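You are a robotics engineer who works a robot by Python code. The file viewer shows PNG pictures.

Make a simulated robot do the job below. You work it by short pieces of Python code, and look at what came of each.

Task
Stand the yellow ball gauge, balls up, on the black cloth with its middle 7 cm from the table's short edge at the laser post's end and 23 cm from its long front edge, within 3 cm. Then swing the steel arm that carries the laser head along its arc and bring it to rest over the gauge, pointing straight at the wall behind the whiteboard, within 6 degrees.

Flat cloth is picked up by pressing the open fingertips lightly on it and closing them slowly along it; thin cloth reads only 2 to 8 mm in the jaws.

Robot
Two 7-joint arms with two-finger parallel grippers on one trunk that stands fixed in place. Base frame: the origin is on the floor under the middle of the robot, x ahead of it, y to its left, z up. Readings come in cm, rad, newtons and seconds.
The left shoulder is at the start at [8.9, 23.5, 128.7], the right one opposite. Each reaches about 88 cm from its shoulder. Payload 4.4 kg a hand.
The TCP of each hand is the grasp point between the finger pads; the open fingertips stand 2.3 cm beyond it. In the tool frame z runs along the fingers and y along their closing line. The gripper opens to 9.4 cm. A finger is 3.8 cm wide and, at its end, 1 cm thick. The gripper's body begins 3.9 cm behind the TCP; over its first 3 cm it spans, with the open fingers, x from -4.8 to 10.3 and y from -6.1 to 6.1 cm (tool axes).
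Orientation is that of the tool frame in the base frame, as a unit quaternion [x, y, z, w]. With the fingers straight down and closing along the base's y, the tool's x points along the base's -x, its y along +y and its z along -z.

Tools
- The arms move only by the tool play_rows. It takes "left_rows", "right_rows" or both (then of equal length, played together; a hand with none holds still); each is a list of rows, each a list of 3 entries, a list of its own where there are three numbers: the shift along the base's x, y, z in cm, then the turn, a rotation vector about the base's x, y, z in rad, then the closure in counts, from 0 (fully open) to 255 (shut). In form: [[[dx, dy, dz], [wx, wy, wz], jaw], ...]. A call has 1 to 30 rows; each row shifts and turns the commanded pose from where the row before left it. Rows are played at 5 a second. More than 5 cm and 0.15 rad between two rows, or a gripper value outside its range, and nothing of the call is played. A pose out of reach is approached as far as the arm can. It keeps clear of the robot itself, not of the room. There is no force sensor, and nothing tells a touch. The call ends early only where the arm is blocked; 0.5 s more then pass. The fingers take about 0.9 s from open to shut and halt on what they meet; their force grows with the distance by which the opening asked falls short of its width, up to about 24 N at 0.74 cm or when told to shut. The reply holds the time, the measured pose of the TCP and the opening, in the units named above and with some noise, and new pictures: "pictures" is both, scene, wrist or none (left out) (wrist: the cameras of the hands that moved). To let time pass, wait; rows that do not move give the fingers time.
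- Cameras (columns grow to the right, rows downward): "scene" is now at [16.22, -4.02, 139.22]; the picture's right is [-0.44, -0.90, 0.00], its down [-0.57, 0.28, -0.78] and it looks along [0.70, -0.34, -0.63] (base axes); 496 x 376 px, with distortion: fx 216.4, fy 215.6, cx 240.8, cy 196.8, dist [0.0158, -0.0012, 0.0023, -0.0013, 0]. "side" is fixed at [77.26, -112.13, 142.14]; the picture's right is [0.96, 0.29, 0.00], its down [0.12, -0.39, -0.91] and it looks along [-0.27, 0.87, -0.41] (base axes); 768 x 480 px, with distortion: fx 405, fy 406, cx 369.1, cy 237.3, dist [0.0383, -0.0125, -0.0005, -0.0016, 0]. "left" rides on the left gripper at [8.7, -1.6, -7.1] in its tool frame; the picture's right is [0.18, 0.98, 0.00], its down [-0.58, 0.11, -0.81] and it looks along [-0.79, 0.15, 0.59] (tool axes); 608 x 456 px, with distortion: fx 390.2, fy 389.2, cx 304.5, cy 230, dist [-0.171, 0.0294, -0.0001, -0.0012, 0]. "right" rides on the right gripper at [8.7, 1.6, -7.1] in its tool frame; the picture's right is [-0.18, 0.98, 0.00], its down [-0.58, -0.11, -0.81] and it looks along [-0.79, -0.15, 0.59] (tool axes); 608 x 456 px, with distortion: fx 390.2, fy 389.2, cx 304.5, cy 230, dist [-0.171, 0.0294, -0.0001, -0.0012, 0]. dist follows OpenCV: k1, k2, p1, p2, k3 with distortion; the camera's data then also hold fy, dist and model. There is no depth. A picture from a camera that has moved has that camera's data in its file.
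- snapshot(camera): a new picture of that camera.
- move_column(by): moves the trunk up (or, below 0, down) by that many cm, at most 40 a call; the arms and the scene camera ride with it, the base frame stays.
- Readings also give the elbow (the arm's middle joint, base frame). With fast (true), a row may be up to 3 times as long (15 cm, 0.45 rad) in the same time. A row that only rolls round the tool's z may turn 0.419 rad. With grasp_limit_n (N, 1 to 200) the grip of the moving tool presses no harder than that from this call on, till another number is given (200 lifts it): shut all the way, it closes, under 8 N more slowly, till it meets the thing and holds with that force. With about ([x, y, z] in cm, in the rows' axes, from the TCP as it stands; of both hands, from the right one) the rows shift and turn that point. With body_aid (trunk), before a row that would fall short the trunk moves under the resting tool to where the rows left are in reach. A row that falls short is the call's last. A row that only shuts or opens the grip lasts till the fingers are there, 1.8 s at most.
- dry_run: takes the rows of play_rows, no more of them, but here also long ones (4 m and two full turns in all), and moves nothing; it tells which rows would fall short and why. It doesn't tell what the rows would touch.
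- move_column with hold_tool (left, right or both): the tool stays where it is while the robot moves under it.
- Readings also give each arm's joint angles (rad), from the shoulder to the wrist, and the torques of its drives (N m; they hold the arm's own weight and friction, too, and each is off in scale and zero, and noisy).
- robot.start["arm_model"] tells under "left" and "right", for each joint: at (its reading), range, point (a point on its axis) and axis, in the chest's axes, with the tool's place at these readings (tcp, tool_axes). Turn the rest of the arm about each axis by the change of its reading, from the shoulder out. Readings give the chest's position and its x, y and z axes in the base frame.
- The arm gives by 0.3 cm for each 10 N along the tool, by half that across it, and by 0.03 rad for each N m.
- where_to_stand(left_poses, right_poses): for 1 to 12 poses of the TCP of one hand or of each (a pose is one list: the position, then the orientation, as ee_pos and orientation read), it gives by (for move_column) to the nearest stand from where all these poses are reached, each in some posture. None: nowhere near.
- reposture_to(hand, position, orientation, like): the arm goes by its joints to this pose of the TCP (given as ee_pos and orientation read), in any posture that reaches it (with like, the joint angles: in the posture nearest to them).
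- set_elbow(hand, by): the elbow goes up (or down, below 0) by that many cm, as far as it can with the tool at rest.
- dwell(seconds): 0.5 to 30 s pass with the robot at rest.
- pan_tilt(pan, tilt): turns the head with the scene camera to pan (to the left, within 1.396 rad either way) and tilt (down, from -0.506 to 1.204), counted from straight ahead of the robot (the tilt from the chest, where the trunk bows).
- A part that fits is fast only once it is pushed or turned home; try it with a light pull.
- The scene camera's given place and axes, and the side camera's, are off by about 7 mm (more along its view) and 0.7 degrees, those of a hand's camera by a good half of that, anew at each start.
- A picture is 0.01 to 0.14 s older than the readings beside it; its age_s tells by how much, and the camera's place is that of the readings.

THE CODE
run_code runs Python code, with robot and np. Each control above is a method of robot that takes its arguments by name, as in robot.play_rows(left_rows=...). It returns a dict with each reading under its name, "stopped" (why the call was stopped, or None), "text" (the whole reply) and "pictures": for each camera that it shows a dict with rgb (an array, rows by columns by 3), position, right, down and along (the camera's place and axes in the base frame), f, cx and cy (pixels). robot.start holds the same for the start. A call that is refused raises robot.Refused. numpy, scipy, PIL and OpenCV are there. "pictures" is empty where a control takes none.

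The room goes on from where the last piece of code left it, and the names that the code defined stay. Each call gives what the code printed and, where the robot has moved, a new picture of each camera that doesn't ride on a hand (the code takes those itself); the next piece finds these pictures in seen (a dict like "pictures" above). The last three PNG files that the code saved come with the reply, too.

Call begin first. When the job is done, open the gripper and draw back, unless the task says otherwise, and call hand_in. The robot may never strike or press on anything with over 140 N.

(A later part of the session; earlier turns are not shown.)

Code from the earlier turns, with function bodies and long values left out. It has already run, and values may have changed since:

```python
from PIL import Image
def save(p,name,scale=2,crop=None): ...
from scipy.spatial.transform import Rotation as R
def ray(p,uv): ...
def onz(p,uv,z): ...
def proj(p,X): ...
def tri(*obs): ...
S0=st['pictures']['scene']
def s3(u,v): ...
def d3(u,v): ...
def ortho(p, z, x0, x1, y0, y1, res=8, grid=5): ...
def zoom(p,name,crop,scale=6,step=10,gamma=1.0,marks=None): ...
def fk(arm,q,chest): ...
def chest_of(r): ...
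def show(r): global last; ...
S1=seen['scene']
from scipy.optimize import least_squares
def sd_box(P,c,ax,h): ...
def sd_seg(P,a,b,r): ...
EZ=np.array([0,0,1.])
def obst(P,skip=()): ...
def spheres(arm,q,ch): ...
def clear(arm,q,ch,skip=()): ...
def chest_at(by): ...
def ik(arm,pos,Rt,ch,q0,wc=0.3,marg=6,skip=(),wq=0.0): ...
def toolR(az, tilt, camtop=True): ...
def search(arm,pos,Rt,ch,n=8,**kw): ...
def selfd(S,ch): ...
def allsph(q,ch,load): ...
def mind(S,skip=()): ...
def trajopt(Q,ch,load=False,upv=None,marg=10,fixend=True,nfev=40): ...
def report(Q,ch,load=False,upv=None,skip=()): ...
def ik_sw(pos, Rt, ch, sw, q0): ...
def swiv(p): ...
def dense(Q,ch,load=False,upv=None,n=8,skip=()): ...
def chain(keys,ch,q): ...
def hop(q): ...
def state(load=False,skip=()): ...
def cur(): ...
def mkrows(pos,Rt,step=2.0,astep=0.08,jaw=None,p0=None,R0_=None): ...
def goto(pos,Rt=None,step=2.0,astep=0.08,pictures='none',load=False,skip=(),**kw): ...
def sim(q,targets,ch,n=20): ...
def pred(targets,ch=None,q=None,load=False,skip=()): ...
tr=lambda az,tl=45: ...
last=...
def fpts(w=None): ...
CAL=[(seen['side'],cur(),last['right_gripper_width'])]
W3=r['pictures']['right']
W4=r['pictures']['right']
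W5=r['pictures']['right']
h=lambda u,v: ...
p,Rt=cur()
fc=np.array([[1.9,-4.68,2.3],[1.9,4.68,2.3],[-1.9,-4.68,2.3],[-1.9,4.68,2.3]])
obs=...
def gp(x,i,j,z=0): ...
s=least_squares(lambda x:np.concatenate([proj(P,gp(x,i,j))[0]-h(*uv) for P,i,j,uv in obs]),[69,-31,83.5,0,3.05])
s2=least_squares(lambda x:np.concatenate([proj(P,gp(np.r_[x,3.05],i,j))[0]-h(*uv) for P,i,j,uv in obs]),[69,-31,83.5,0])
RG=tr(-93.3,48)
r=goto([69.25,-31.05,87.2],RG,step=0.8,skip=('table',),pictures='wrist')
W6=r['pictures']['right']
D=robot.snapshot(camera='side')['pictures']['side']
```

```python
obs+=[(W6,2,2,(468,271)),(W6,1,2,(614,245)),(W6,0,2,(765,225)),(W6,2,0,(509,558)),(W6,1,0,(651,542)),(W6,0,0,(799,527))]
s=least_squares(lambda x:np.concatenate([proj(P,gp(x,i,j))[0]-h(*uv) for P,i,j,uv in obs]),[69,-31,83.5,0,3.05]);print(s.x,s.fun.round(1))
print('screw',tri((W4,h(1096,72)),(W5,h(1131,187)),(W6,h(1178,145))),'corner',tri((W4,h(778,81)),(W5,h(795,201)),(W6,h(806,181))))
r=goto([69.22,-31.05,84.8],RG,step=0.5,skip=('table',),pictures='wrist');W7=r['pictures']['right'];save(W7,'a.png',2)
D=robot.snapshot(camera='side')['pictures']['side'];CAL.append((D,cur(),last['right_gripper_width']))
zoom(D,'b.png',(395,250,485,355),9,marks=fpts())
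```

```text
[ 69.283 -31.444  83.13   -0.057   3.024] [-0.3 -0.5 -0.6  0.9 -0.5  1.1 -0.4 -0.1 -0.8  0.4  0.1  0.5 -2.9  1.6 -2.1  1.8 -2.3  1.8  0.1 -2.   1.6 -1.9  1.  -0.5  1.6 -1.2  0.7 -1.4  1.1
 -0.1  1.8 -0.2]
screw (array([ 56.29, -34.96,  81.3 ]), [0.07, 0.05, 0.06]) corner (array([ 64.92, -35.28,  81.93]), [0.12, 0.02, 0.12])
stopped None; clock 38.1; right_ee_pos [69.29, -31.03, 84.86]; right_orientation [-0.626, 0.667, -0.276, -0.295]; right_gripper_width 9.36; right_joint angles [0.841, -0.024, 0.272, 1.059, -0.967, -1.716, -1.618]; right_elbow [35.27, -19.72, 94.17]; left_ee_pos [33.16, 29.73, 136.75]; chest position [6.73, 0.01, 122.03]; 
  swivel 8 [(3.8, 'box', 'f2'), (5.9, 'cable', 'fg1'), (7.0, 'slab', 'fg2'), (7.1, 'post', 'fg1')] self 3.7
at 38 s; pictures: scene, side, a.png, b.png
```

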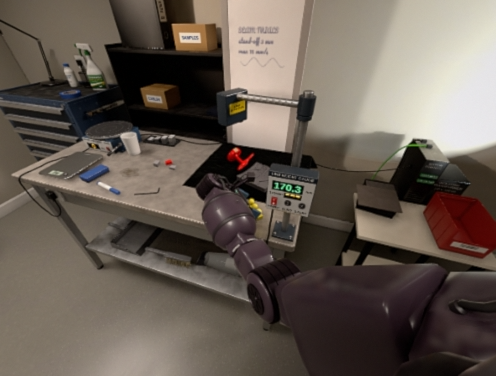

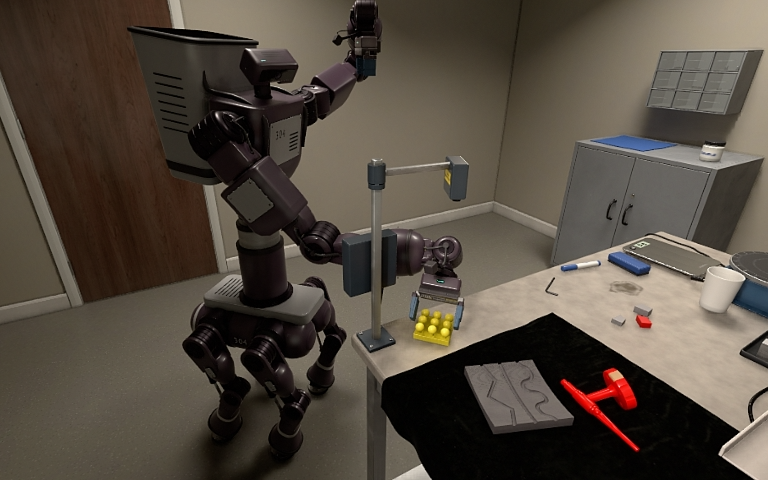

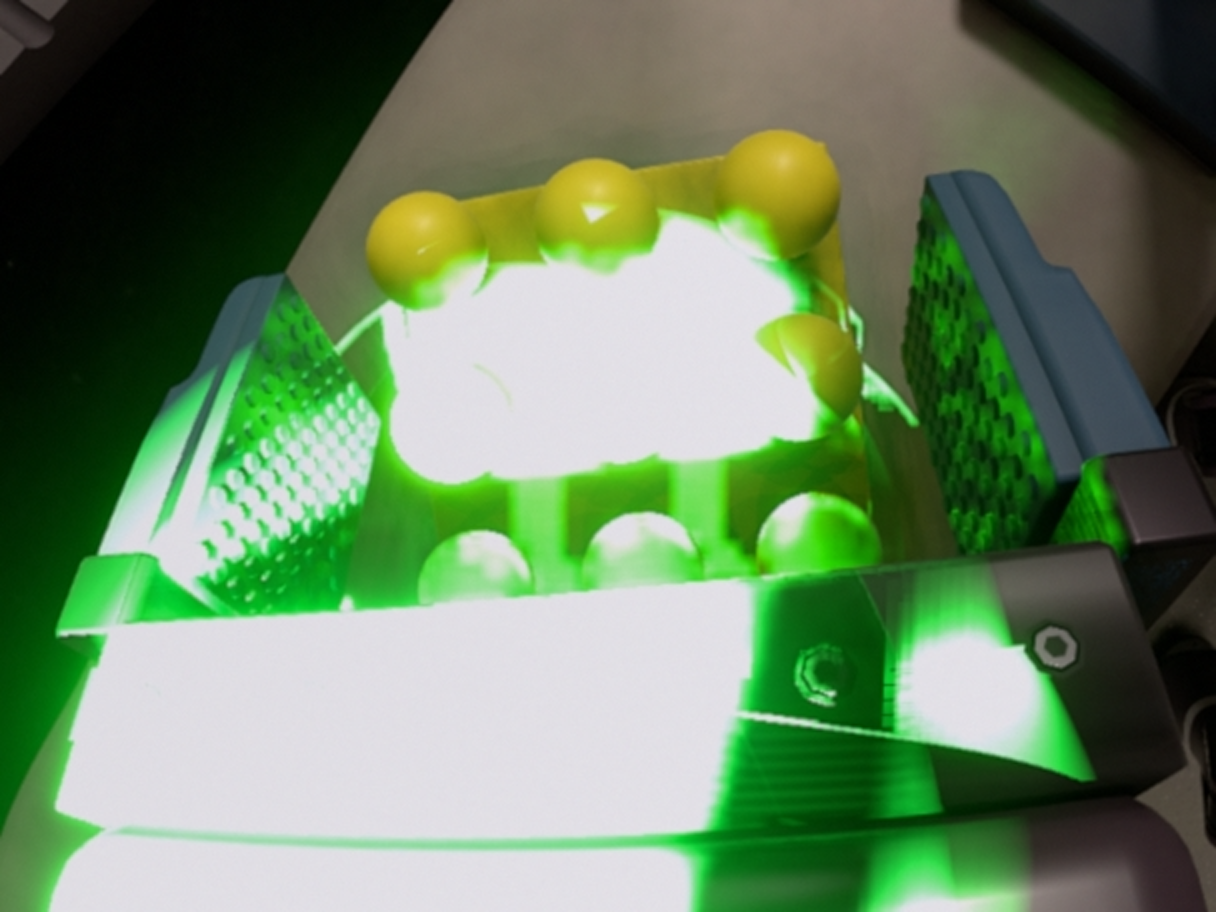

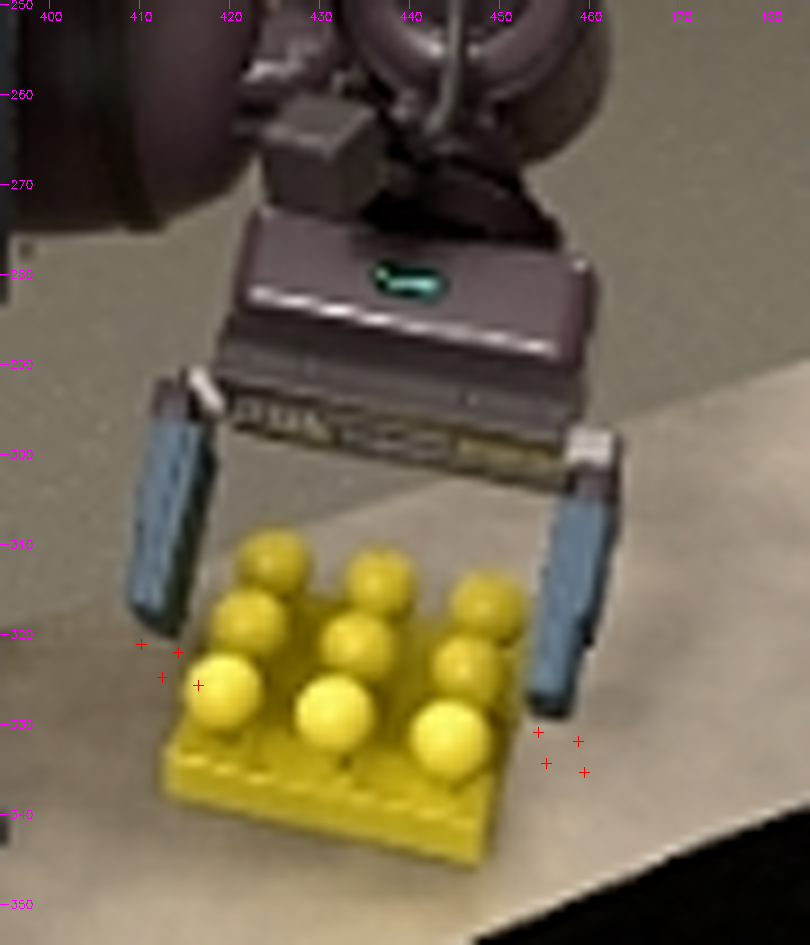

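```python
zz=lambda a,b:((a+.5)/9-.5+395,(b+.5)/9-.5+250)
bl={(0,0):(275,565),(1,0):(381,583),(2,0):(490,607),(0,1):(250,624),(1,1):(359,647),(2,1):(470,670),(0,2):(223,691),(1,2):(335,714),(2,2):(451,739)}
gx=s.x.copy()
off=np.mean([np.array(zz(*v))-proj(D,gp(gx,*k))[0] for k,v in bl.items()],0);print('ball offset px',off, [ (np.array(zz(*v))-proj(D,gp(gx,*k))[0]-off).round(1).tolist() for k,v in bl.items()])
def pc(sx,sy,hw,dz):
    c,s_=np.cos(gx[3]),np.sin(gx[3]);return np.array([gx[0]+c*sx*hw-s_*sy*hw,gx[1]+s_*sx*hw+c*sy*hw,gx[2]+dz])
f=lambda x:np.concatenate([proj(D,pc(sx,-1,x[0],x[k]))[0]+off-zz(*uv) for sx,k,uv in [(-1,1,(165,755)),(1,1,(491,824)),(-1,2,(167,795)),(1,2,(485,867))]])
t=least_squares(f,[4.15,-1.5,-2.8]);print('half width, plate top, plate bottom rel. ball centres',t.x,t.fun.round(1))
fp=fpts();print('finger px pred',((proj(D,fp)-[395,250]+.5)*9).round(0))
```

```text
ball offset px [-1.545 -4.21 ] [[0.3, 0.5], [-0.1, -0.1], [-0.4, -0.0], [0.3, 0.1], [0.0, -0.1], [-0.4, -0.3], [0.3, 0.2], [0.0, -0.1], [-0.1, -0.2]]
half width, plate top, plate bottom rel. ball centres [ 4.168 -1.479 -2.799] [-0.1 -0.3 -0.7  0.2 -0.6 -0.2 -0.5  0.1]
finger px pred [[179. 653.]
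 [142. 645.]
 [198. 685.]
 [162. 677.]
 [539. 733.]
 [579. 742.]
 [546. 764.]
 [585. 772.]]
at 38 s; pictures: none, as the robot has not moved
```

```python
r=goto([69.48,-31.05,84.6],RG,step=0.3,skip=('table',))
r=goto([69.48,-31.05,83.42],RG,step=0.3,skip=('table',),pictures='wrist');W8=r['pictures']['right'];save(W8,'a.png',2)
D=robot.snapshot(camera='side')['pictures']['side'];CAL.append((D,cur(),last['right_gripper_width']))
zoom(D,'b.png',(395,250,485,355),9)
print(r['right_joint torques'])
```

```text
stopped None; clock 38.9; right_ee_pos [69.42, -30.96, 84.72]; right_orientation [-0.63, 0.663, -0.278, -0.294]; right_gripper_width 9.36; right_joint angles [0.841, -0.023, 0.271, 1.051, -0.963, -1.707, -1.618]; right_elbow [35.38, -20.24, 94.5]; left_ee_pos [33.16, 29.73, 136.75]; chest position [6.73, 0.01, 122.03]; 
  swivel 8 [(3.8, 'box', 'f2'), (6.0, 'cable', 'fg1'), (6.9, 'slab', 'fg2'), (7.2, 'post', 'fg1')] self 3.7
stopped None; clock 40.2; right_ee_pos [69.48, -31.16, 83.26]; right_orientation [-0.629, 0.662, -0.28, -0.297]; right_gripper_width 9.36; right_joint angles [0.843, -0.017, 0.271, 1.005, -0.963, -1.682, -1.585]; right_elbow [35.33, -20.25, 94.45]; left_ee_pos [33.15, 29.73, 136.75]; chest position [6.73, 0.01, 122.03]; 
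  swivel 7 [(3.6, 'box', 'f2'), (5.8, 'cable', 'f2'), (6.7, 'slab', 'fg2'), (7.1, 'post', 'fg1')] self 3.8
[21.71, 3.18, -1.22, 8.63, -0.6, 0.05, 0.03]
at 40 s; pictures: scene, side, a.png, b.png
```

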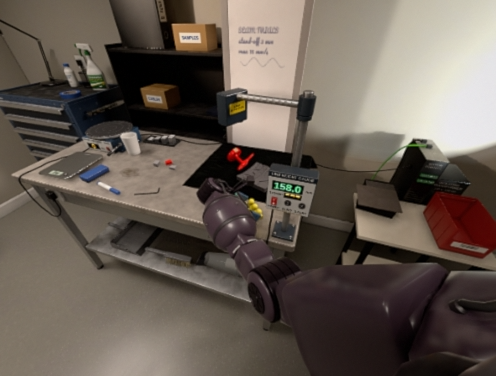

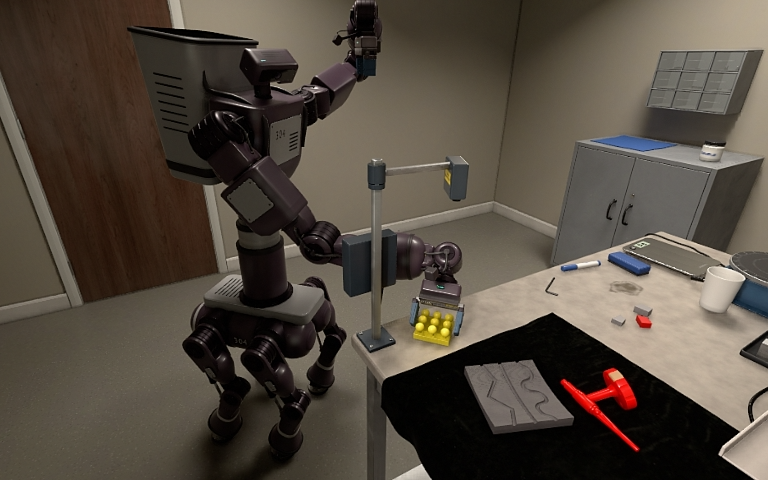

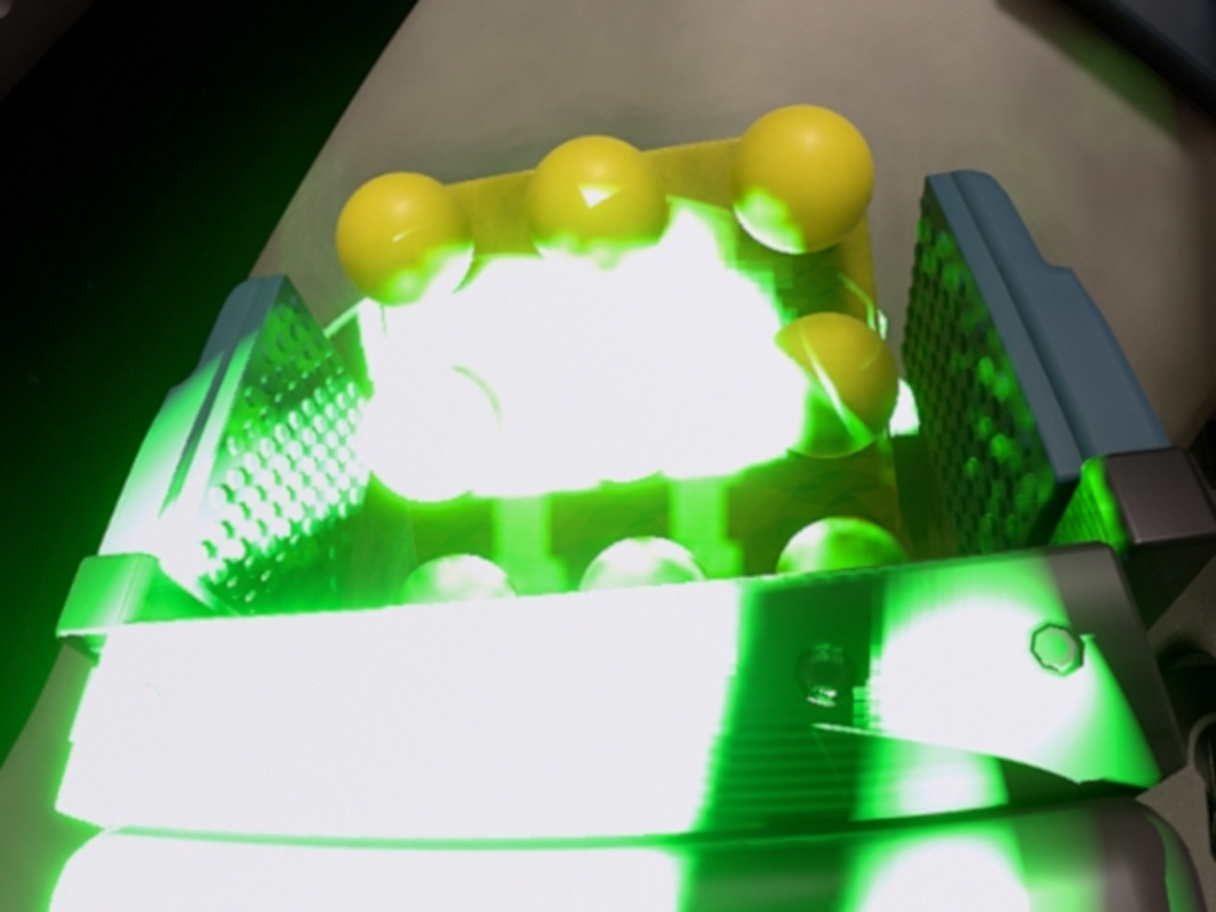

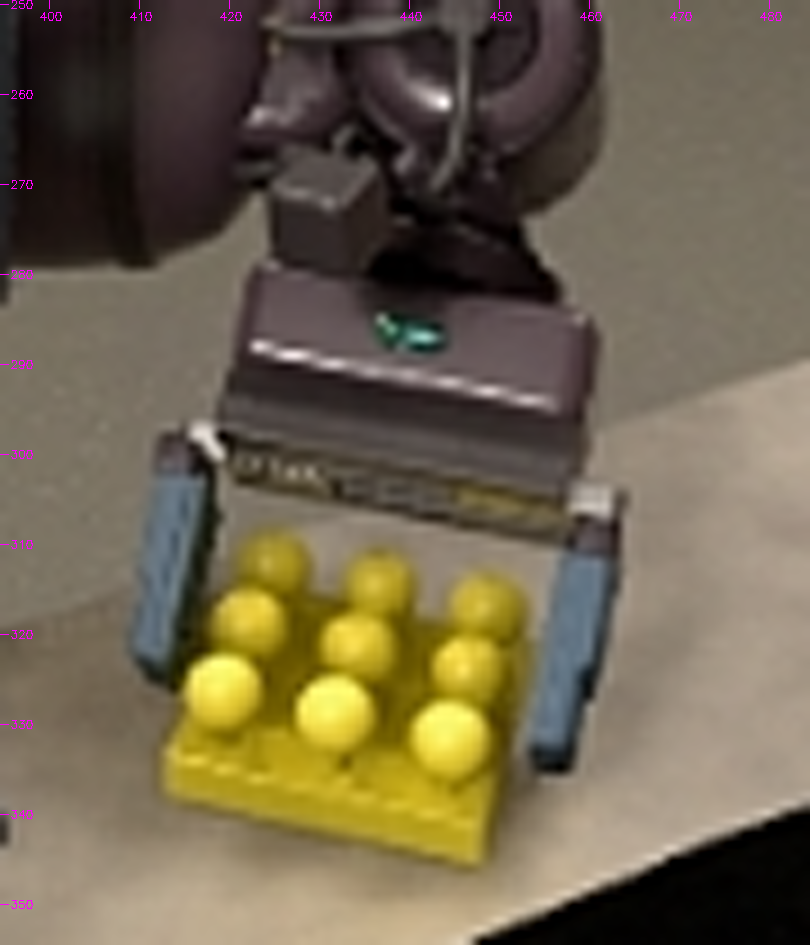

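```python
Z=[[0,0,0],[0,0,0]]
r=robot.play_rows(right_rows=[Z+[j] for j in (15,25,35,45,60,80,80)],pictures='none');show(r);print(r['right_joint torques'])
JAW=120
r=robot.play_rows(right_rows=[Z+[JAW]]*2,pictures='wrist');show(r);W9=r['pictures']['right'];PG=cur()
r=robot.play_rows(right_rows=[[[0,0,0.5],[0,0,0],JAW]]*4,pictures='wrist');show(r);print(r['right_joint torques']);W10=r['pictures']['right']
Image.fromarray(np.hstack([W9['rgb'],W10['rgb']])).save('a.png')
D=robot.snapshot(camera='side')['pictures']['side'];zoom(D,'b.png',(395,250,485,355),9)
```

```text
stopped None; clock 42.2; right_ee_pos [69.5, -31.16, 83.27]; right_orientation [-0.629, 0.662, -0.28, -0.297]; right_gripper_width 8.32; right_joint angles [0.843, -0.017, 0.271, 1.004, -0.963, -1.682, -1.585]; right_elbow [35.33, -20.25, 94.45]; left_ee_pos [33.16, 29.74, 136.75]; chest position [6.73, 0.01, 122.03]; 
[21.47, 2.93, -1.45, 8.44, -0.63, -0.02, 0.0]
stopped None; clock 42.8; right_ee_pos [69.5, -31.16, 83.27]; right_orientation [-0.629, 0.662, -0.28, -0.297]; right_gripper_width 8.32; right_joint angles [0.843, -0.017, 0.271, 1.004, -0.963, -1.682, -1.585]; right_elbow [35.33, -20.25, 94.45]; left_ee_pos [33.16, 29.73, 136.75]; chest position [6.73, 0.01, 122.03]; 
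stopped None; clock 43.9; right_ee_pos [69.54, -31.19, 85.42]; right_orientation [-0.629, 0.662, -0.281, -0.296]; right_gripper_width 8.32; right_joint angles [0.845, -0.017, 0.264, 1.061, -0.965, -1.719, -1.63]; right_elbow [35.49, -20.24, 94.34]; left_ee_pos [33.16, 29.73, 136.75]; chest position [6.73, 0.01, 122.03]; 
[21.92, 3.33, -1.52, 8.49, -0.7, -0.05, 0.03]
at 44 s; pictures: scene, side, a.png, b.png
```

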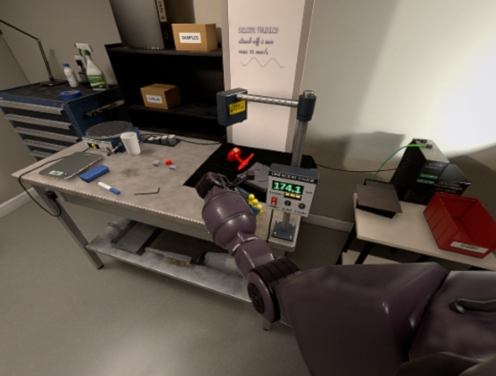

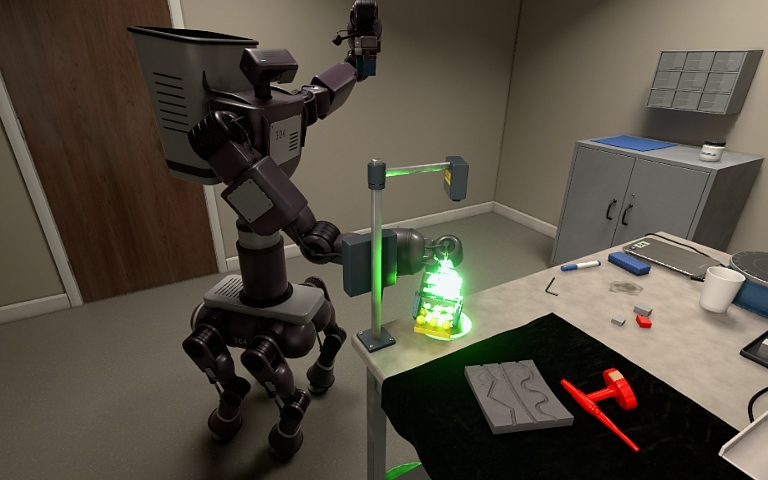

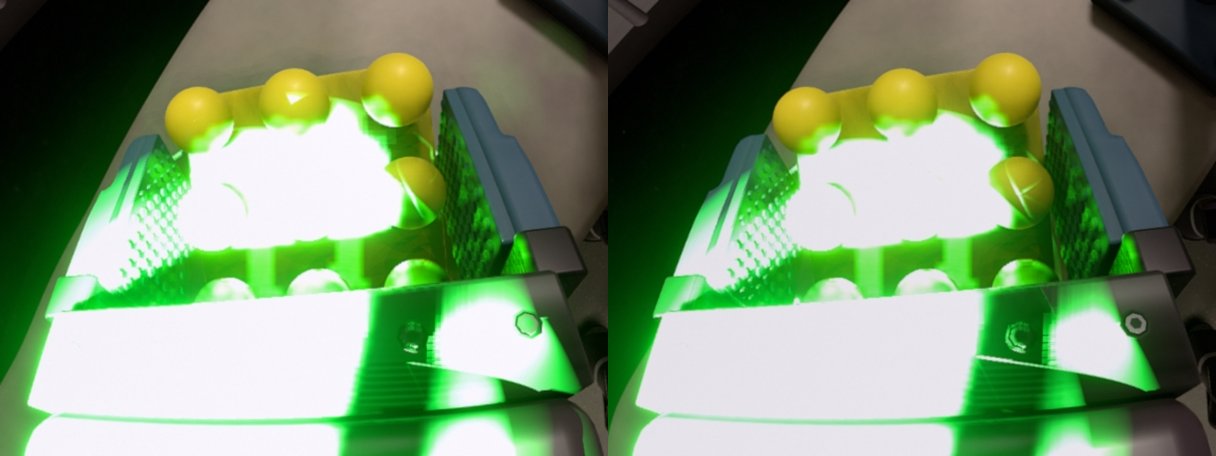

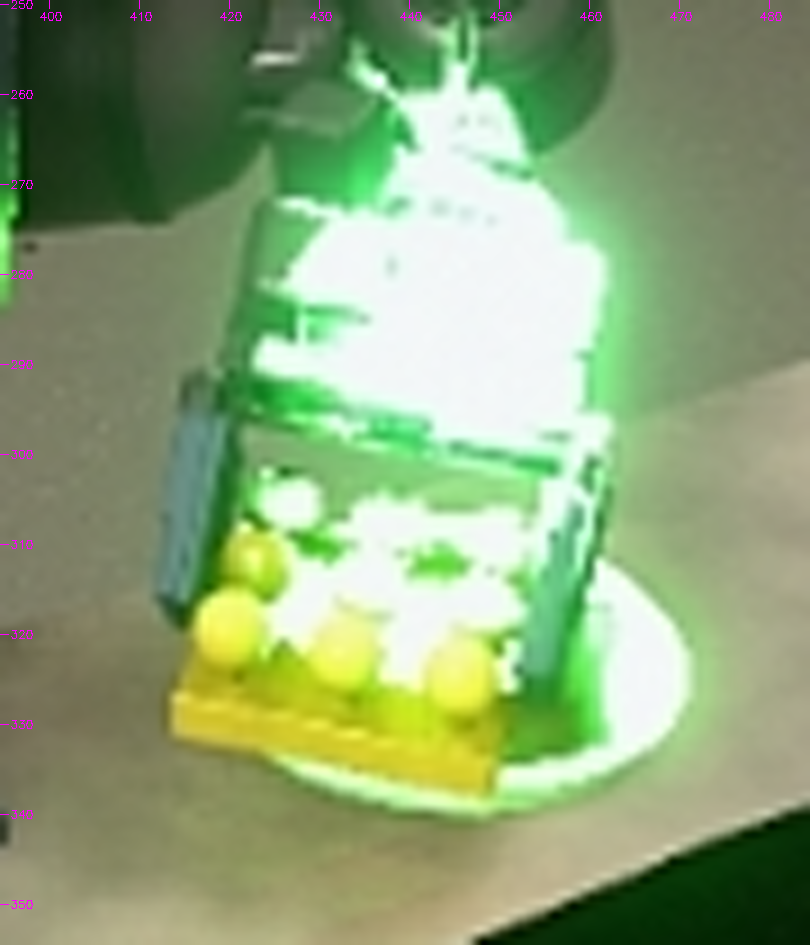

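```python
UPV=PG[1].T@EZ;print(UPV,np.degrees(np.arccos(-UPV[2])))
tg=lambda az:R.from_rotvec([0,0,np.radians(az+93.3)]).as_matrix()@PG[1]
pred([([69.5,-28,88],tg(-92)),([68,-20,91],tg(-80)),([60,-14,93],tg(-50))],load=True,skip=('table',))
r=goto([69.5,-28,88],tg(-92),step=1.0,load=True)
r=goto([68,-20,91],tg(-80),step=1.5,load=True)
r=goto([60,-14,93],tg(-50),step=1.5,load=True,pictures='wrist');save(r['pictures']['right'],'a.png',2);W11=r['pictures']['right']
```

```text
[ 0.745  0.003 -0.667] 48.16816841823487
[ 0.86 -0.06  0.23  1.12 -0.99 -1.78 -1.67] [ 69.5 -28.   88. ] sw 8 (3.6, 'box', 'f2') self 3.2
[ 0.8  -0.16  0.1   1.29 -1.01 -1.8  -1.82] [ 68. -20.  91.] sw 8 (6.3, 'box', 'f2') self 0.9
[ 0.49 -0.21 -0.18  1.79 -0.91 -1.68 -2.24] [ 60. -14.  93.] sw 8 (8.9, 'box', 'fg1') self -1.4
stopped None; clock 45.3; right_ee_pos [69.47, -27.99, 88.11]; right_orientation [-0.636, 0.655, -0.283, -0.294]; right_gripper_width 8.32; right_joint angles [0.86, -0.056, 0.232, 1.117, -0.986, -1.785, -1.663]; right_elbow [35.54, -18.67, 94.71]; left_ee_pos [33.15, 29.75, 136.75]; chest position [6.73, 0.02, 122.03]; 
  swivel 8 [(0.2, 'table', 'load'), (6.3, 'box', 'f2'), (6.9, 'cable', 'fg1'), (9.3, 'slab', 'fg2')] self 3.2
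stopped None; clock 46.9; right_ee_pos [67.93, -19.97, 90.84]; right_orientation [0.7, -0.586, 0.312, 0.263]; right_gripper_width 8.32; right_joint angles [0.799, -0.159, 0.093, 1.297, -1.009, -1.805, -1.81]; right_elbow [32.87, -14.85, 93.66]; left_ee_pos [33.16, 29.78, 136.68]; chest position [6.79, 0.01, 121.99]; 
  swivel 8 [(3.0, 'table', 'load'), (9.2, 'box', 'fg1'), (9.2, 'head', 'cam'), (10.8, 'cable', 'fg1')] self 1.0
stopped None; clock 48.7; right_ee_pos [60.07, -14.04, 92.92]; right_orientation [0.828, -0.385, 0.371, 0.172]; right_gripper_width 8.32; right_joint angles [0.517, -0.096, -0.276, 1.791, -0.808, -1.78, -2.155]; right_elbow [24.59, -17.97, 87.37]; left_ee_pos [33.14, 29.81, 136.69]; chest position [6.76, 0.04, 122.0]; 
  swivel -1 [(8.7, 'table', 'load'), (10.6, 'box', 'fg1'), (12.6, 'head', 'cam'), (12.7, 'cable', 'fg1')] self 0.9
at 49 s; pictures: scene, side, a.png
```

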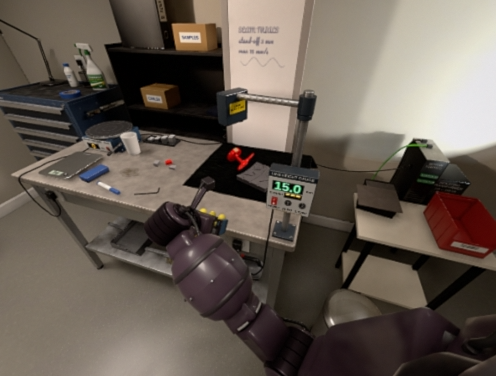

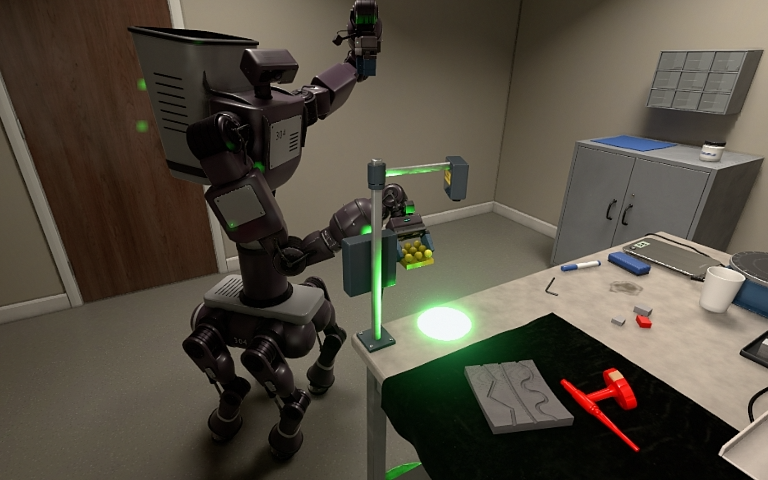

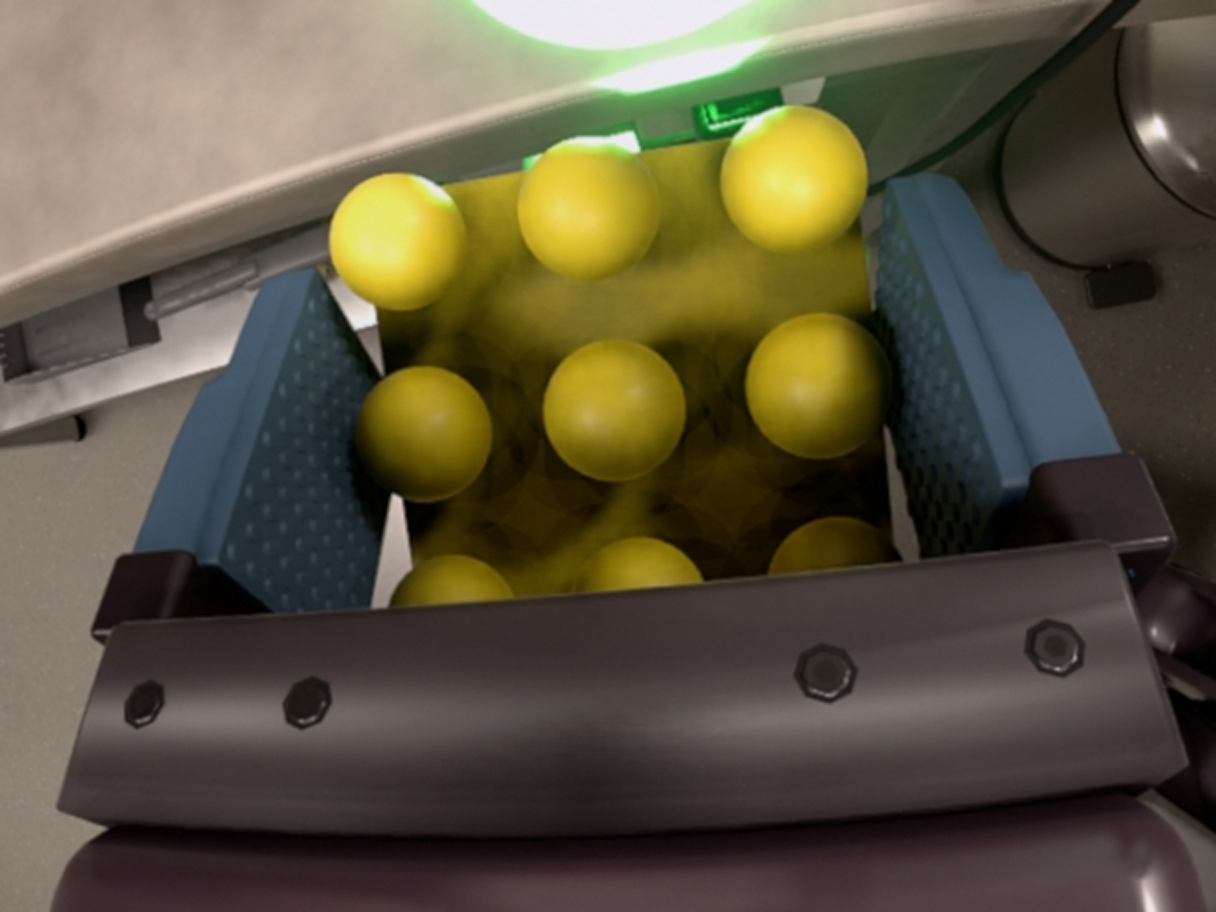

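```python
for n,a,b in [('side corner',(1048,718),(1122,708)),('plate',(1175,645),(1265,627)),('plate2',(1050,565),(1110,540)),('bin',(1243,643),(1332,630)),('bin2',(1280,592),(1382,563)),('black top',(1215,435),(1293,391)),('side back',(1045,590),(1100,570))]:
    print(n,tri((S0,s3(*a)),(S1,s3(*b))))
r=robot.move_column(by=8,hold_tool='right');show(r);state(True)
q=pred([([50,-14,96],tg(-40)),([39,-20,97],tg(-40)),([35,-32,96],tg(-40)),([35,-45,96],tg(-40)),([40,-58,96],tg(-35))],load=True)
```

```text
side corner (array([ 51.9 , -75.11,  63.32]), [0.07, 0.07])
plate (array([ 51.08, -98.47,  69.17]), [0.21, 0.21])
plate2 (array([ 75.06, -98.45,  68.5 ]), [0.15, 0.15])
bin (array([  50.27, -120.29,   60.94]), [0.44, 0.44])
bin2 (array([  49.45, -116.71,   74.85]), [0.07, 0.07])
black top (array([  75.54, -130.99,   87.19]), [0.16, 0.16])
side back (array([  77.07, -103.24,   59.45]), [0.18, 0.18])
stopped None; clock 50.5; right_ee_pos [60.08, -13.96, 92.87]; right_orientation [0.827, -0.386, 0.37, 0.173]; right_gripper_width 8.32; right_joint angles [0.391, -0.093, -0.298, 1.527, -0.764, -1.592, -1.976]; right_elbow [21.41, -18.99, 96.04]; left_ee_pos [33.25, 29.68, 144.6]; chest position [3.62, 0.09, 129.84]; 
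  swivel -2 [(8.5, 'table', 'load'), (10.7, 'box', 'fg1'), (12.7, 'cable', 'fg1'), (12.7, 'head', 'cam')] self 0.8
[ 0.14 -0.03 -0.45  1.96 -0.75 -1.66 -2.18] [ 50. -14.  96.] sw -2 (8.5, 'table', 'load') self 2.3
[-0.14  0.1  -0.51  2.31 -0.75 -1.68 -2.23] [ 39. -20.  97.] sw -1 (11.9, 'box', 'load') self 4.3
[-0.34  0.31 -0.25  2.43 -0.46 -1.51 -2.24] [ 35. -32.  96.] sw -19 (9.3, 'box', 'load') self 8.8
[-0.42  0.51  0.08  2.35 -0.09 -1.31 -2.26] [ 35. -45.  96.] sw -43 (7.6, 'box', 'fg2') self 12.2
[-0.36  0.74  0.26  2.03  0.27 -1.05 -2.4 ] [ 40. -58.  96.] sw -57 (7.8, 'box', 'fg2') self 16.1
at 50 s; pictures: scene, side
```

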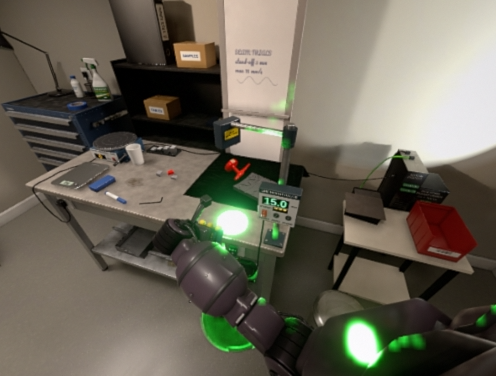

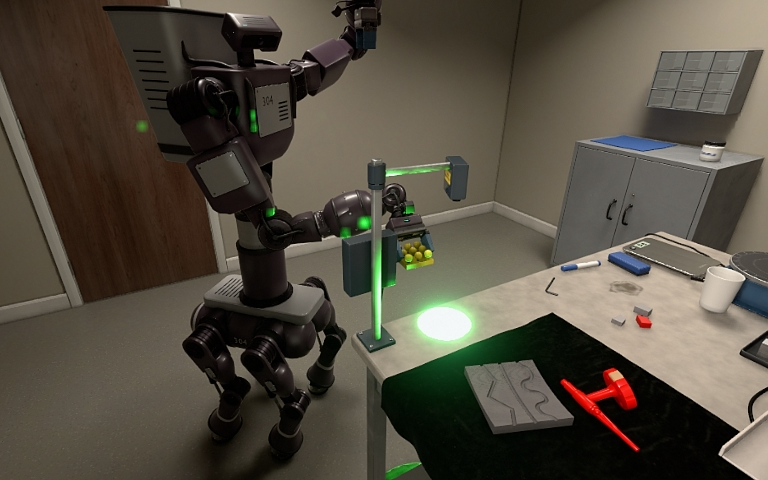

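```python
for pos,az in [([50,-14,95],-40),([39,-20,95],-40),([34,-32,94],-42),([34,-46,94],-42),([39,-59,94],-35)]:
    r=goto(pos,tg(az),step=2.0,load=True)
    if r is None or r['stopped']: break
p=robot.snapshot(camera='right')['pictures']['right'];save(p,'a.png',1)
```

```text
stopped None; clock 52.1; right_ee_pos [50.07, -13.95, 95.12]; right_orientation [0.859, -0.307, 0.385, 0.139]; right_gripper_width 8.32; right_joint angles [0.134, -0.019, -0.461, 1.939, -0.737, -1.635, -2.161]; right_elbow [12.55, -21.93, 92.96]; left_ee_pos [33.24, 29.71, 144.65]; chest position [3.61, 0.09, 129.84]; 
  swivel -2 [(12.0, 'box', 'load'), (13.8, 'cable', 'load'), (15.2, 'table', 'load'), (18.0, 'post', 'load')] self 2.6
stopped None; clock 53.9; right_ee_pos [38.97, -20.11, 95.16]; right_orientation [0.859, -0.307, 0.385, 0.139]; right_gripper_width 8.32; right_joint angles [-0.164, 0.119, -0.513, 2.264, -0.738, -1.621, -2.183]; right_elbow [1.09, -27.4, 92.51]; left_ee_pos [33.26, 29.83, 144.68]; chest position [3.38, 0.02, 129.97]; 
  swivel -2 [(14.3, 'box', 'load'), (15.4, 'cable', 'load'), (18.1, 'post', 'load'), (18.2, 'table', 'load')] self 5.1
stopped None; clock 55.7; right_ee_pos [33.91, -31.94, 93.66]; right_orientation [0.853, -0.327, 0.379, 0.146]; right_gripper_width 8.32; right_joint angles [-0.372, 0.316, -0.283, 2.386, -0.51, -1.473, -2.155]; right_elbow [-6.56, -34.84, 95.69]; left_ee_pos [33.26, 29.83, 144.68]; chest position [3.39, 0.02, 129.92]; 
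  swivel -18 [(10.5, 'box', 'load'), (14.8, 'table', 'load'), (16.1, 'cable', 'load'), (16.3, 'post', 'load')] self 8.8
stopped None; clock 57.8; right_ee_pos [34.14, -45.93, 94.3]; right_orientation [0.855, -0.322, 0.379, 0.149]; right_gripper_width 8.32; right_joint angles [-0.447, 0.536, 0.058, 2.302, -0.122, -1.272, -2.194]; right_elbow [-8.82, -42.89, 100.68]; left_ee_pos [33.26, 29.86, 144.67]; chest position [3.38, 0.04, 129.97]; 
  swivel -47 [(9.1, 'box', 'fg2'), (15.5, 'post', 'fg2'), (15.8, 'table', 'load'), (16.3, 'side', 'load')] self 12.6
stopped None; clock 59.7; right_ee_pos [38.94, -59.27, 93.75]; right_orientation [0.871, -0.273, 0.39, 0.123]; right_gripper_width 8.32; right_joint angles [-0.398, 0.792, 0.211, 1.979, 0.253, -0.956, -2.318]; right_elbow [-5.75, -51.01, 105.79]; left_ee_pos [33.25, 29.84, 144.69]; chest position [3.61, 0.0, 129.85]; 
  swivel -64 [(13.3, 'side', 'load'), (13.9, 'box', 'fg2'), (18.4, 'post', 'fg2'), (19.5, 'table', 'fg2')] self 16.8
at 60 s; pictures: scene, side, a.png
```

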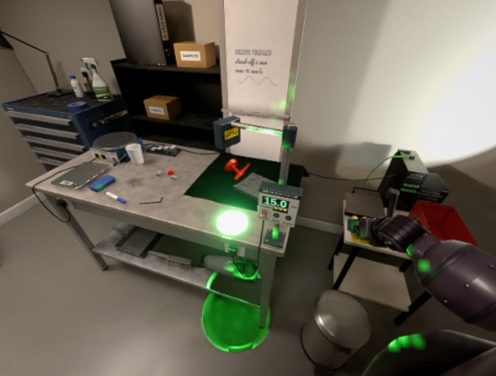

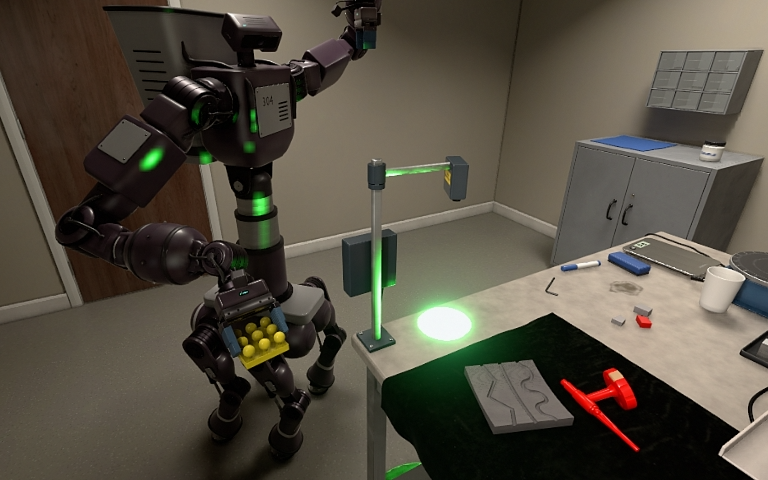

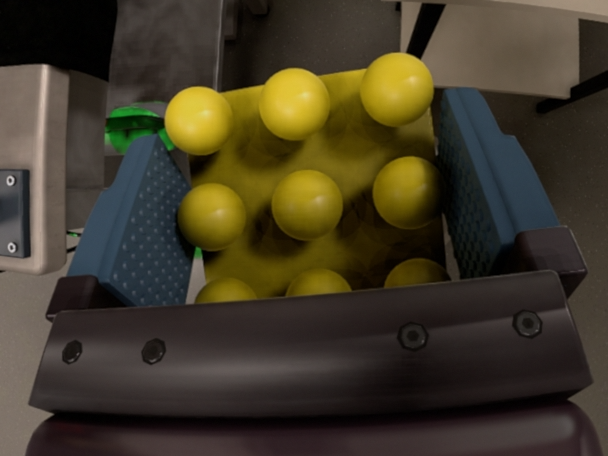

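```python
ch=chest_of(last);qc=np.array(last['right_joint angles'])
qE,e=ik_sw(np.array([52,-58,91.]),tg(40),ch,np.radians(-85),np.array([0.3,1.3,-0.6,1.5,-0.9,0.6,-1.0]));print(qE,e)
def trajopt2(Q,ch,wl=8):
    N=len(Q)
    def res(x):
        X=np.vstack([Q[0],x.reshape(-1,7),Q[-1]]);e=[]
        for q in X[1:-1]:
            tcp,Rt,_,_,_=fk('right',q,ch);e.append(wl*(Rt@UPV)[:2]);e.append([0.1*max(0,89-tcp[2]),0.1*max(0,tcp[1]+57),0.1*max(0,tcp[0]-54)])
        return np.concatenate(e+[2*np.diff(X,axis=0).ravel()])
    s=least_squares(res,Q[1:-1].ravel(),max_nfev=40);return np.vstack([Q[0],s.x.reshape(-1,7),Q[-1]])
Qf=trajopt2(np.linspace(qc,qE,9),ch,wl=3);dense(Qf,ch,True,UPV,skip=('side',))
tgs=[fk('right',q,ch)[:2] for q in Qf[1:]]
pred(tgs,load=True,skip=('side',))
```

```text
[ 0.1    1.139 -0.293  1.252 -1.071  0.831 -1.32 ] 1.5247860561049306e-13
[-0.45  0.93  0.06  1.9   0.19 -0.75 -2.14] tcp [ 38. -60.  90.] elb [ -6. -54. 110.] (13.9, 'box', 'fg2', 0.0) self 16.8 lev 1
[-0.49  1.08 -0.06  1.83  0.1  -0.52 -1.97] tcp [ 37. -61.  88.] elb [ -5. -57. 114.] (15.4, 'box', 'fg2', 0.0) self 18.4 lev 2
[-0.49  1.22 -0.17  1.74 -0.04 -0.28 -1.82] tcp [ 37. -62.  88.] elb [ -4. -59. 118.] (17.2, 'box', 'fg2', 0.0) self 20.1 lev 4
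[-0.45  1.3  -0.25  1.64 -0.22 -0.03 -1.67] tcp [ 37. -63.  88.] elb [ -2. -60. 120.] (18.7, 'box', 'fg2', 0.0) self 21.2 lev 4
[-0.36  1.33 -0.29  1.53 -0.44  0.22 -1.56] tcp [ 39. -63.  88.] elb [  0. -60. 120.] (19.5, 'box', 'fg2', 0.75) self 21.9 lev 4
[-0.23  1.29 -0.31  1.43 -0.65  0.44 -1.47] tcp [ 42. -63.  89.] elb [  3. -60. 119.] (17.9, 'box', 'fg2', 1.0) self 22.1 lev 3
[-0.08  1.22 -0.31  1.33 -0.87  0.64 -1.39] tcp [ 46. -61.  89.] elb [  6. -59. 116.] (14.4, 'table', 'load', 1.0) self 21.8 lev 2
[ 0.1   1.14 -0.29  1.25 -1.07  0.83 -1.32] tcp [ 52. -58.  91.] elb [ 11. -58. 114.] (10.0, 'table', 'load', 1.0) self 21.1 lev 1
[-0.44  0.78  0.17  1.9   0.25 -0.78 -2.37] [ 37.9 -59.6  89.8] sw -67 (13.9, 'box', 'fg2') self 16.5
[-0.48  0.85  0.13  1.83  0.32 -0.58 -2.45] [ 37.1 -60.7  88.3] sw -75 (15.4, 'box', 'fg2') self 17.3
[-0.51  1.02  0.03  1.74  0.47 -0.33 -2.52] [ 36.9 -62.   87.9] sw -90 (17.2, 'box', 'fg2') self 19.4
[-0.46  1.28 -0.22  1.64  0.62 -0.03 -2.54] [ 37.4 -63.   88. ] sw -110 (18.7, 'box', 'fg2') self 21.7
[-0.21  1.48 -0.62  1.54  0.59  0.23 -2.42] [ 39.1 -63.4  88.3] sw -127 (19.6, 'box', 'fg2') self 22.8
[ 0.1   1.52 -0.96  1.44  0.36  0.39 -2.23] [ 42.2 -62.6  88.6] sw -132 (17.9, 'box', 'fg2') self 22.9
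[ 0.35  1.49 -1.16  1.35  0.13  0.49 -2.05] [ 46.4 -60.7  89. ] sw -130 (14.4, 'table', 'load') self 22.7
[ 0.58  1.43 -1.3   1.27 -0.06  0.59 -1.89] [ 52. -58.  91.] sw -126 (10.0, 'table', 'load') self 22.3
at 60 s; pictures: none, as the robot has not moved
```

```python
for pos,Rt in tgs:
    r=goto(pos,Rt,step=1.5,astep=0.06,load=True,skip=('side',))
    if r is None or r['stopped']: break
p=robot.snapshot(camera='right')['pictures']['right'];save(p,'a.png',1)
```

```text
stopped None; clock 60.7; right_ee_pos [37.89, -59.53, 89.98]; right_orientation [0.879, -0.237, 0.399, 0.108]; right_gripper_width 8.32; right_joint angles [-0.435, 0.778, 0.171, 1.897, 0.257, -0.782, -2.377]; right_elbow [-6.76, -50.64, 105.54]; left_ee_pos [33.25, 29.84, 144.69]; chest position [3.57, 0.07, 130.01]; 
  swivel -67 [(15.3, 'box', 'fg2'), (18.5, 'table', 'fg2'), (19.5, 'post', 'fg2'), (24.3, 'cable', 'fg2')] self 16.5
stopped None; clock 61.7; right_ee_pos [36.98, -60.74, 88.16]; right_orientation [0.886, -0.18, 0.418, 0.09]; right_gripper_width 8.32; right_joint angles [-0.476, 0.843, 0.131, 1.824, 0.316, -0.581, -2.442]; right_elbow [-7.74, -52.11, 107.76]; left_ee_pos [33.25, 29.81, 144.69]; chest position [3.57, 0.04, 130.01]; 
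  swivel -75 [(17.1, 'box', 'fg2'), (19.3, 'table', 'fg2'), (21.0, 'post', 'fg2'), (25.9, 'cable', 'fg2')] self 17.3
stopped None; clock 63.0; right_ee_pos [36.82, -61.83, 87.97]; right_orientation [0.895, -0.092, 0.434, 0.055]; right_gripper_width 8.32; right_joint angles [-0.508, 1.018, 0.028, 1.74, 0.475, -0.328, -2.534]; right_elbow [-7.07, -55.42, 112.49]; left_ee_pos [33.27, 29.83, 144.68]; chest position [3.58, 0.06, 130.02]; 
  swivel -90 [(18.6, 'box', 'fg2'), (20.5, 'table', 'fg2'), (22.4, 'post', 'fg2'), (27.3, 'cable', 'fg2')] self 19.4
stopped None; clock 64.3; right_ee_pos [37.35, -63.11, 87.98]; right_orientation [0.9, 0.002, 0.436, 0.009]; right_gripper_width 8.32; right_joint angles [-0.454, 1.285, -0.225, 1.634, 0.62, -0.024, -2.536]; right_elbow [-2.02, -60.04, 119.86]; left_ee_pos [33.23, 29.83, 144.69]; chest position [3.55, 0.06, 130.02]; 
  swivel -111 [(19.6, 'box', 'fg2'), (21.6, 'table', 'fg2'), (23.5, 'post', 'fg2'), (28.4, 'cable', 'fg2')] self 21.8
stopped None; clock 65.5; right_ee_pos [39.07, -63.18, 88.35]; right_orientation [0.899, 0.094, 0.427, -0.037]; right_gripper_width 8.32; right_joint angles [-0.188, 1.482, -0.654, 1.534, 0.637, 0.232, -2.464]; right_elbow [4.27, -61.67, 124.62]; left_ee_pos [33.21, 29.84, 144.66]; chest position [3.28, 0.12, 130.11]; 
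  swivel -128 [(19.4, 'box', 'fg2'), (20.8, 'table', 'load'), (23.3, 'post', 'fg2'), (28.2, 'cable', 'fg2')] self 22.8
stopped None; clock 66.8; right_ee_pos [42.33, -62.82, 88.56]; right_orientation [0.889, 0.181, 0.413, -0.076]; right_gripper_width 8.32; right_joint angles [0.131, 1.517, -0.998, 1.426, 0.382, 0.394, -2.241]; right_elbow [9.23, -61.54, 125.65]; left_ee_pos [33.25, 29.82, 144.69]; chest position [3.32, 0.11, 130.1]; 
  swivel -132 [(18.0, 'box', 'fg2'), (18.4, 'table', 'load'), (21.5, 'post', 'load'), (26.9, 'cable', 'fg2')] self 22.9
stopped None; clock 68.1; right_ee_pos [46.32, -60.61, 89.2]; right_orientation [0.876, 0.257, 0.393, -0.111]; right_gripper_width 8.32; right_joint angles [0.374, 1.485, -1.194, 1.351, 0.136, 0.49, -2.054]; right_elbow [13.4, -61.18, 125.56]; left_ee_pos [33.26, 29.83, 144.69]; chest position [3.32, 0.12, 130.1]; 
  swivel -131 [(14.3, 'table', 'load'), (14.7, 'box', 'fg2'), (17.7, 'post', 'load'), (23.6, 'cable', 'load')] self 22.7
stopped None; clock 69.6; right_ee_pos [52.15, -57.87, 90.82]; right_orientation [0.856, 0.314, 0.387, -0.141]; right_gripper_width 8.32; right_joint angles [0.579, 1.414, -1.302, 1.25, -0.054, 0.595, -1.902]; right_elbow [18.02, -59.55, 124.91]; left_ee_pos [33.26, 29.83, 144.68]; chest position [3.32, 0.11, 130.1]; 
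  swivel -126 [(9.7, 'table', 'load'), (10.5, 'box', 'fg2'), (13.4, 'post', 'load'), (19.4, 'cable', 'fg2')] self 22.2
at 70 s; pictures: scene, side, a.png
```

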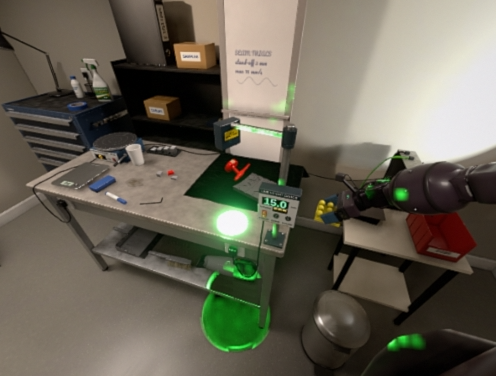

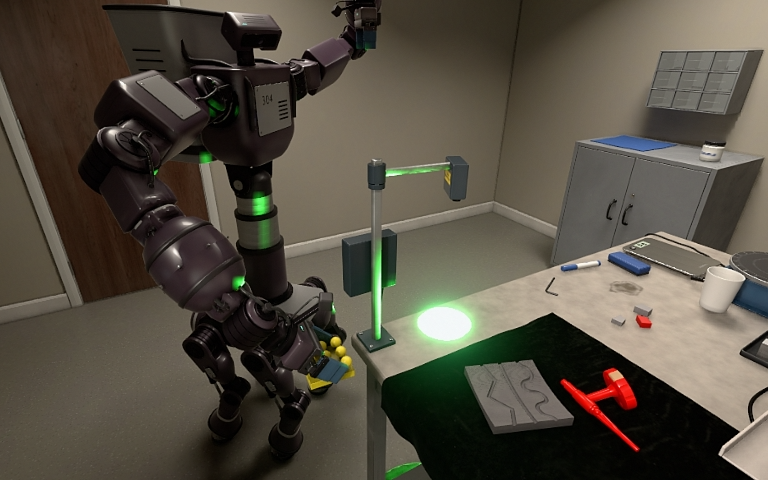

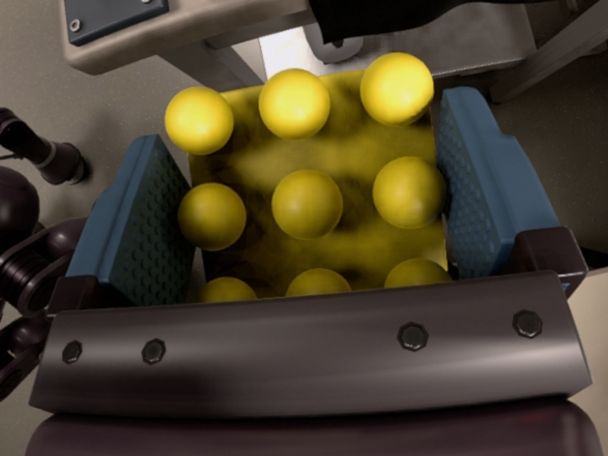

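```python
r=robot.move_column(by=-14,hold_tool='right');show(r);state(True,('side',))
r=robot.set_elbow(hand='right',by=-10);show(r);state(True,('side',))
r=goto([59,-53,93],tg(42),step=1.5,load=True,skip=('side',),pictures='wrist');W12=r['pictures']['right'];save(W12,'a.png',2)
Image.fromarray(ortho(W12,80.0,45,80,-65,-25,25)).save('b.png')
Image.fromarray(ortho(W3,80.0,50,85,-42,-10,25)).save('c.png')
```

```text
stopped None; clock 72.4; right_ee_pos [52.27, -58.05, 90.96]; right_orientation [0.855, 0.314, 0.387, -0.141]; right_gripper_width 8.32; right_joint angles [0.723, 1.944, -1.23, 1.709, 0.237, 0.585, -2.026]; right_elbow [18.94, -59.94, 126.2]; left_ee_pos [33.18, 29.7, 130.79]; chest position [11.05, -0.03, 116.05]; 
  swivel -139 [(9.8, 'table', 'load'), (10.5, 'box', 'fg2'), (13.5, 'post', 'load'), (19.4, 'cable', 'fg2')] self 21.6
stopped None; clock 75.8; right_ee_pos [51.94, -57.92, 90.99]; right_orientation [0.856, 0.314, 0.387, -0.141]; right_gripper_width 8.32; right_joint angles [-0.012, 1.925, -0.499, 1.669, 0.244, 0.585, -2.011]; right_elbow [18.56, -60.14, 126.04]; left_ee_pos [33.06, 29.79, 130.86]; chest position [10.69, 0.08, 116.38]; 
  swivel -139 [(9.8, 'table', 'load'), (10.5, 'box', 'fg2'), (13.4, 'post', 'load'), (19.4, 'cable', 'fg2')] self 21.8
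stopped None; clock 77.5; right_ee_pos [59.08, -53.0, 92.95]; right_orientation [0.852, 0.327, 0.382, -0.145]; right_gripper_width 8.32; right_joint angles [0.363, 1.747, -0.559, 1.66, -0.438, 0.543, -1.372]; right_elbow [19.73, -61.04, 120.29]; left_ee_pos [33.23, 29.77, 130.7]; chest position [10.52, 0.04, 116.5]; 
  swivel -118 [(5.9, 'table', 'load'), (6.4, 'box', 'fg2'), (7.5, 'post', 'fg2'), (13.3, 'cable', 'fg2')] self 22.6
at 77 s; pictures: scene, side, a.png, b.png, c.png
```

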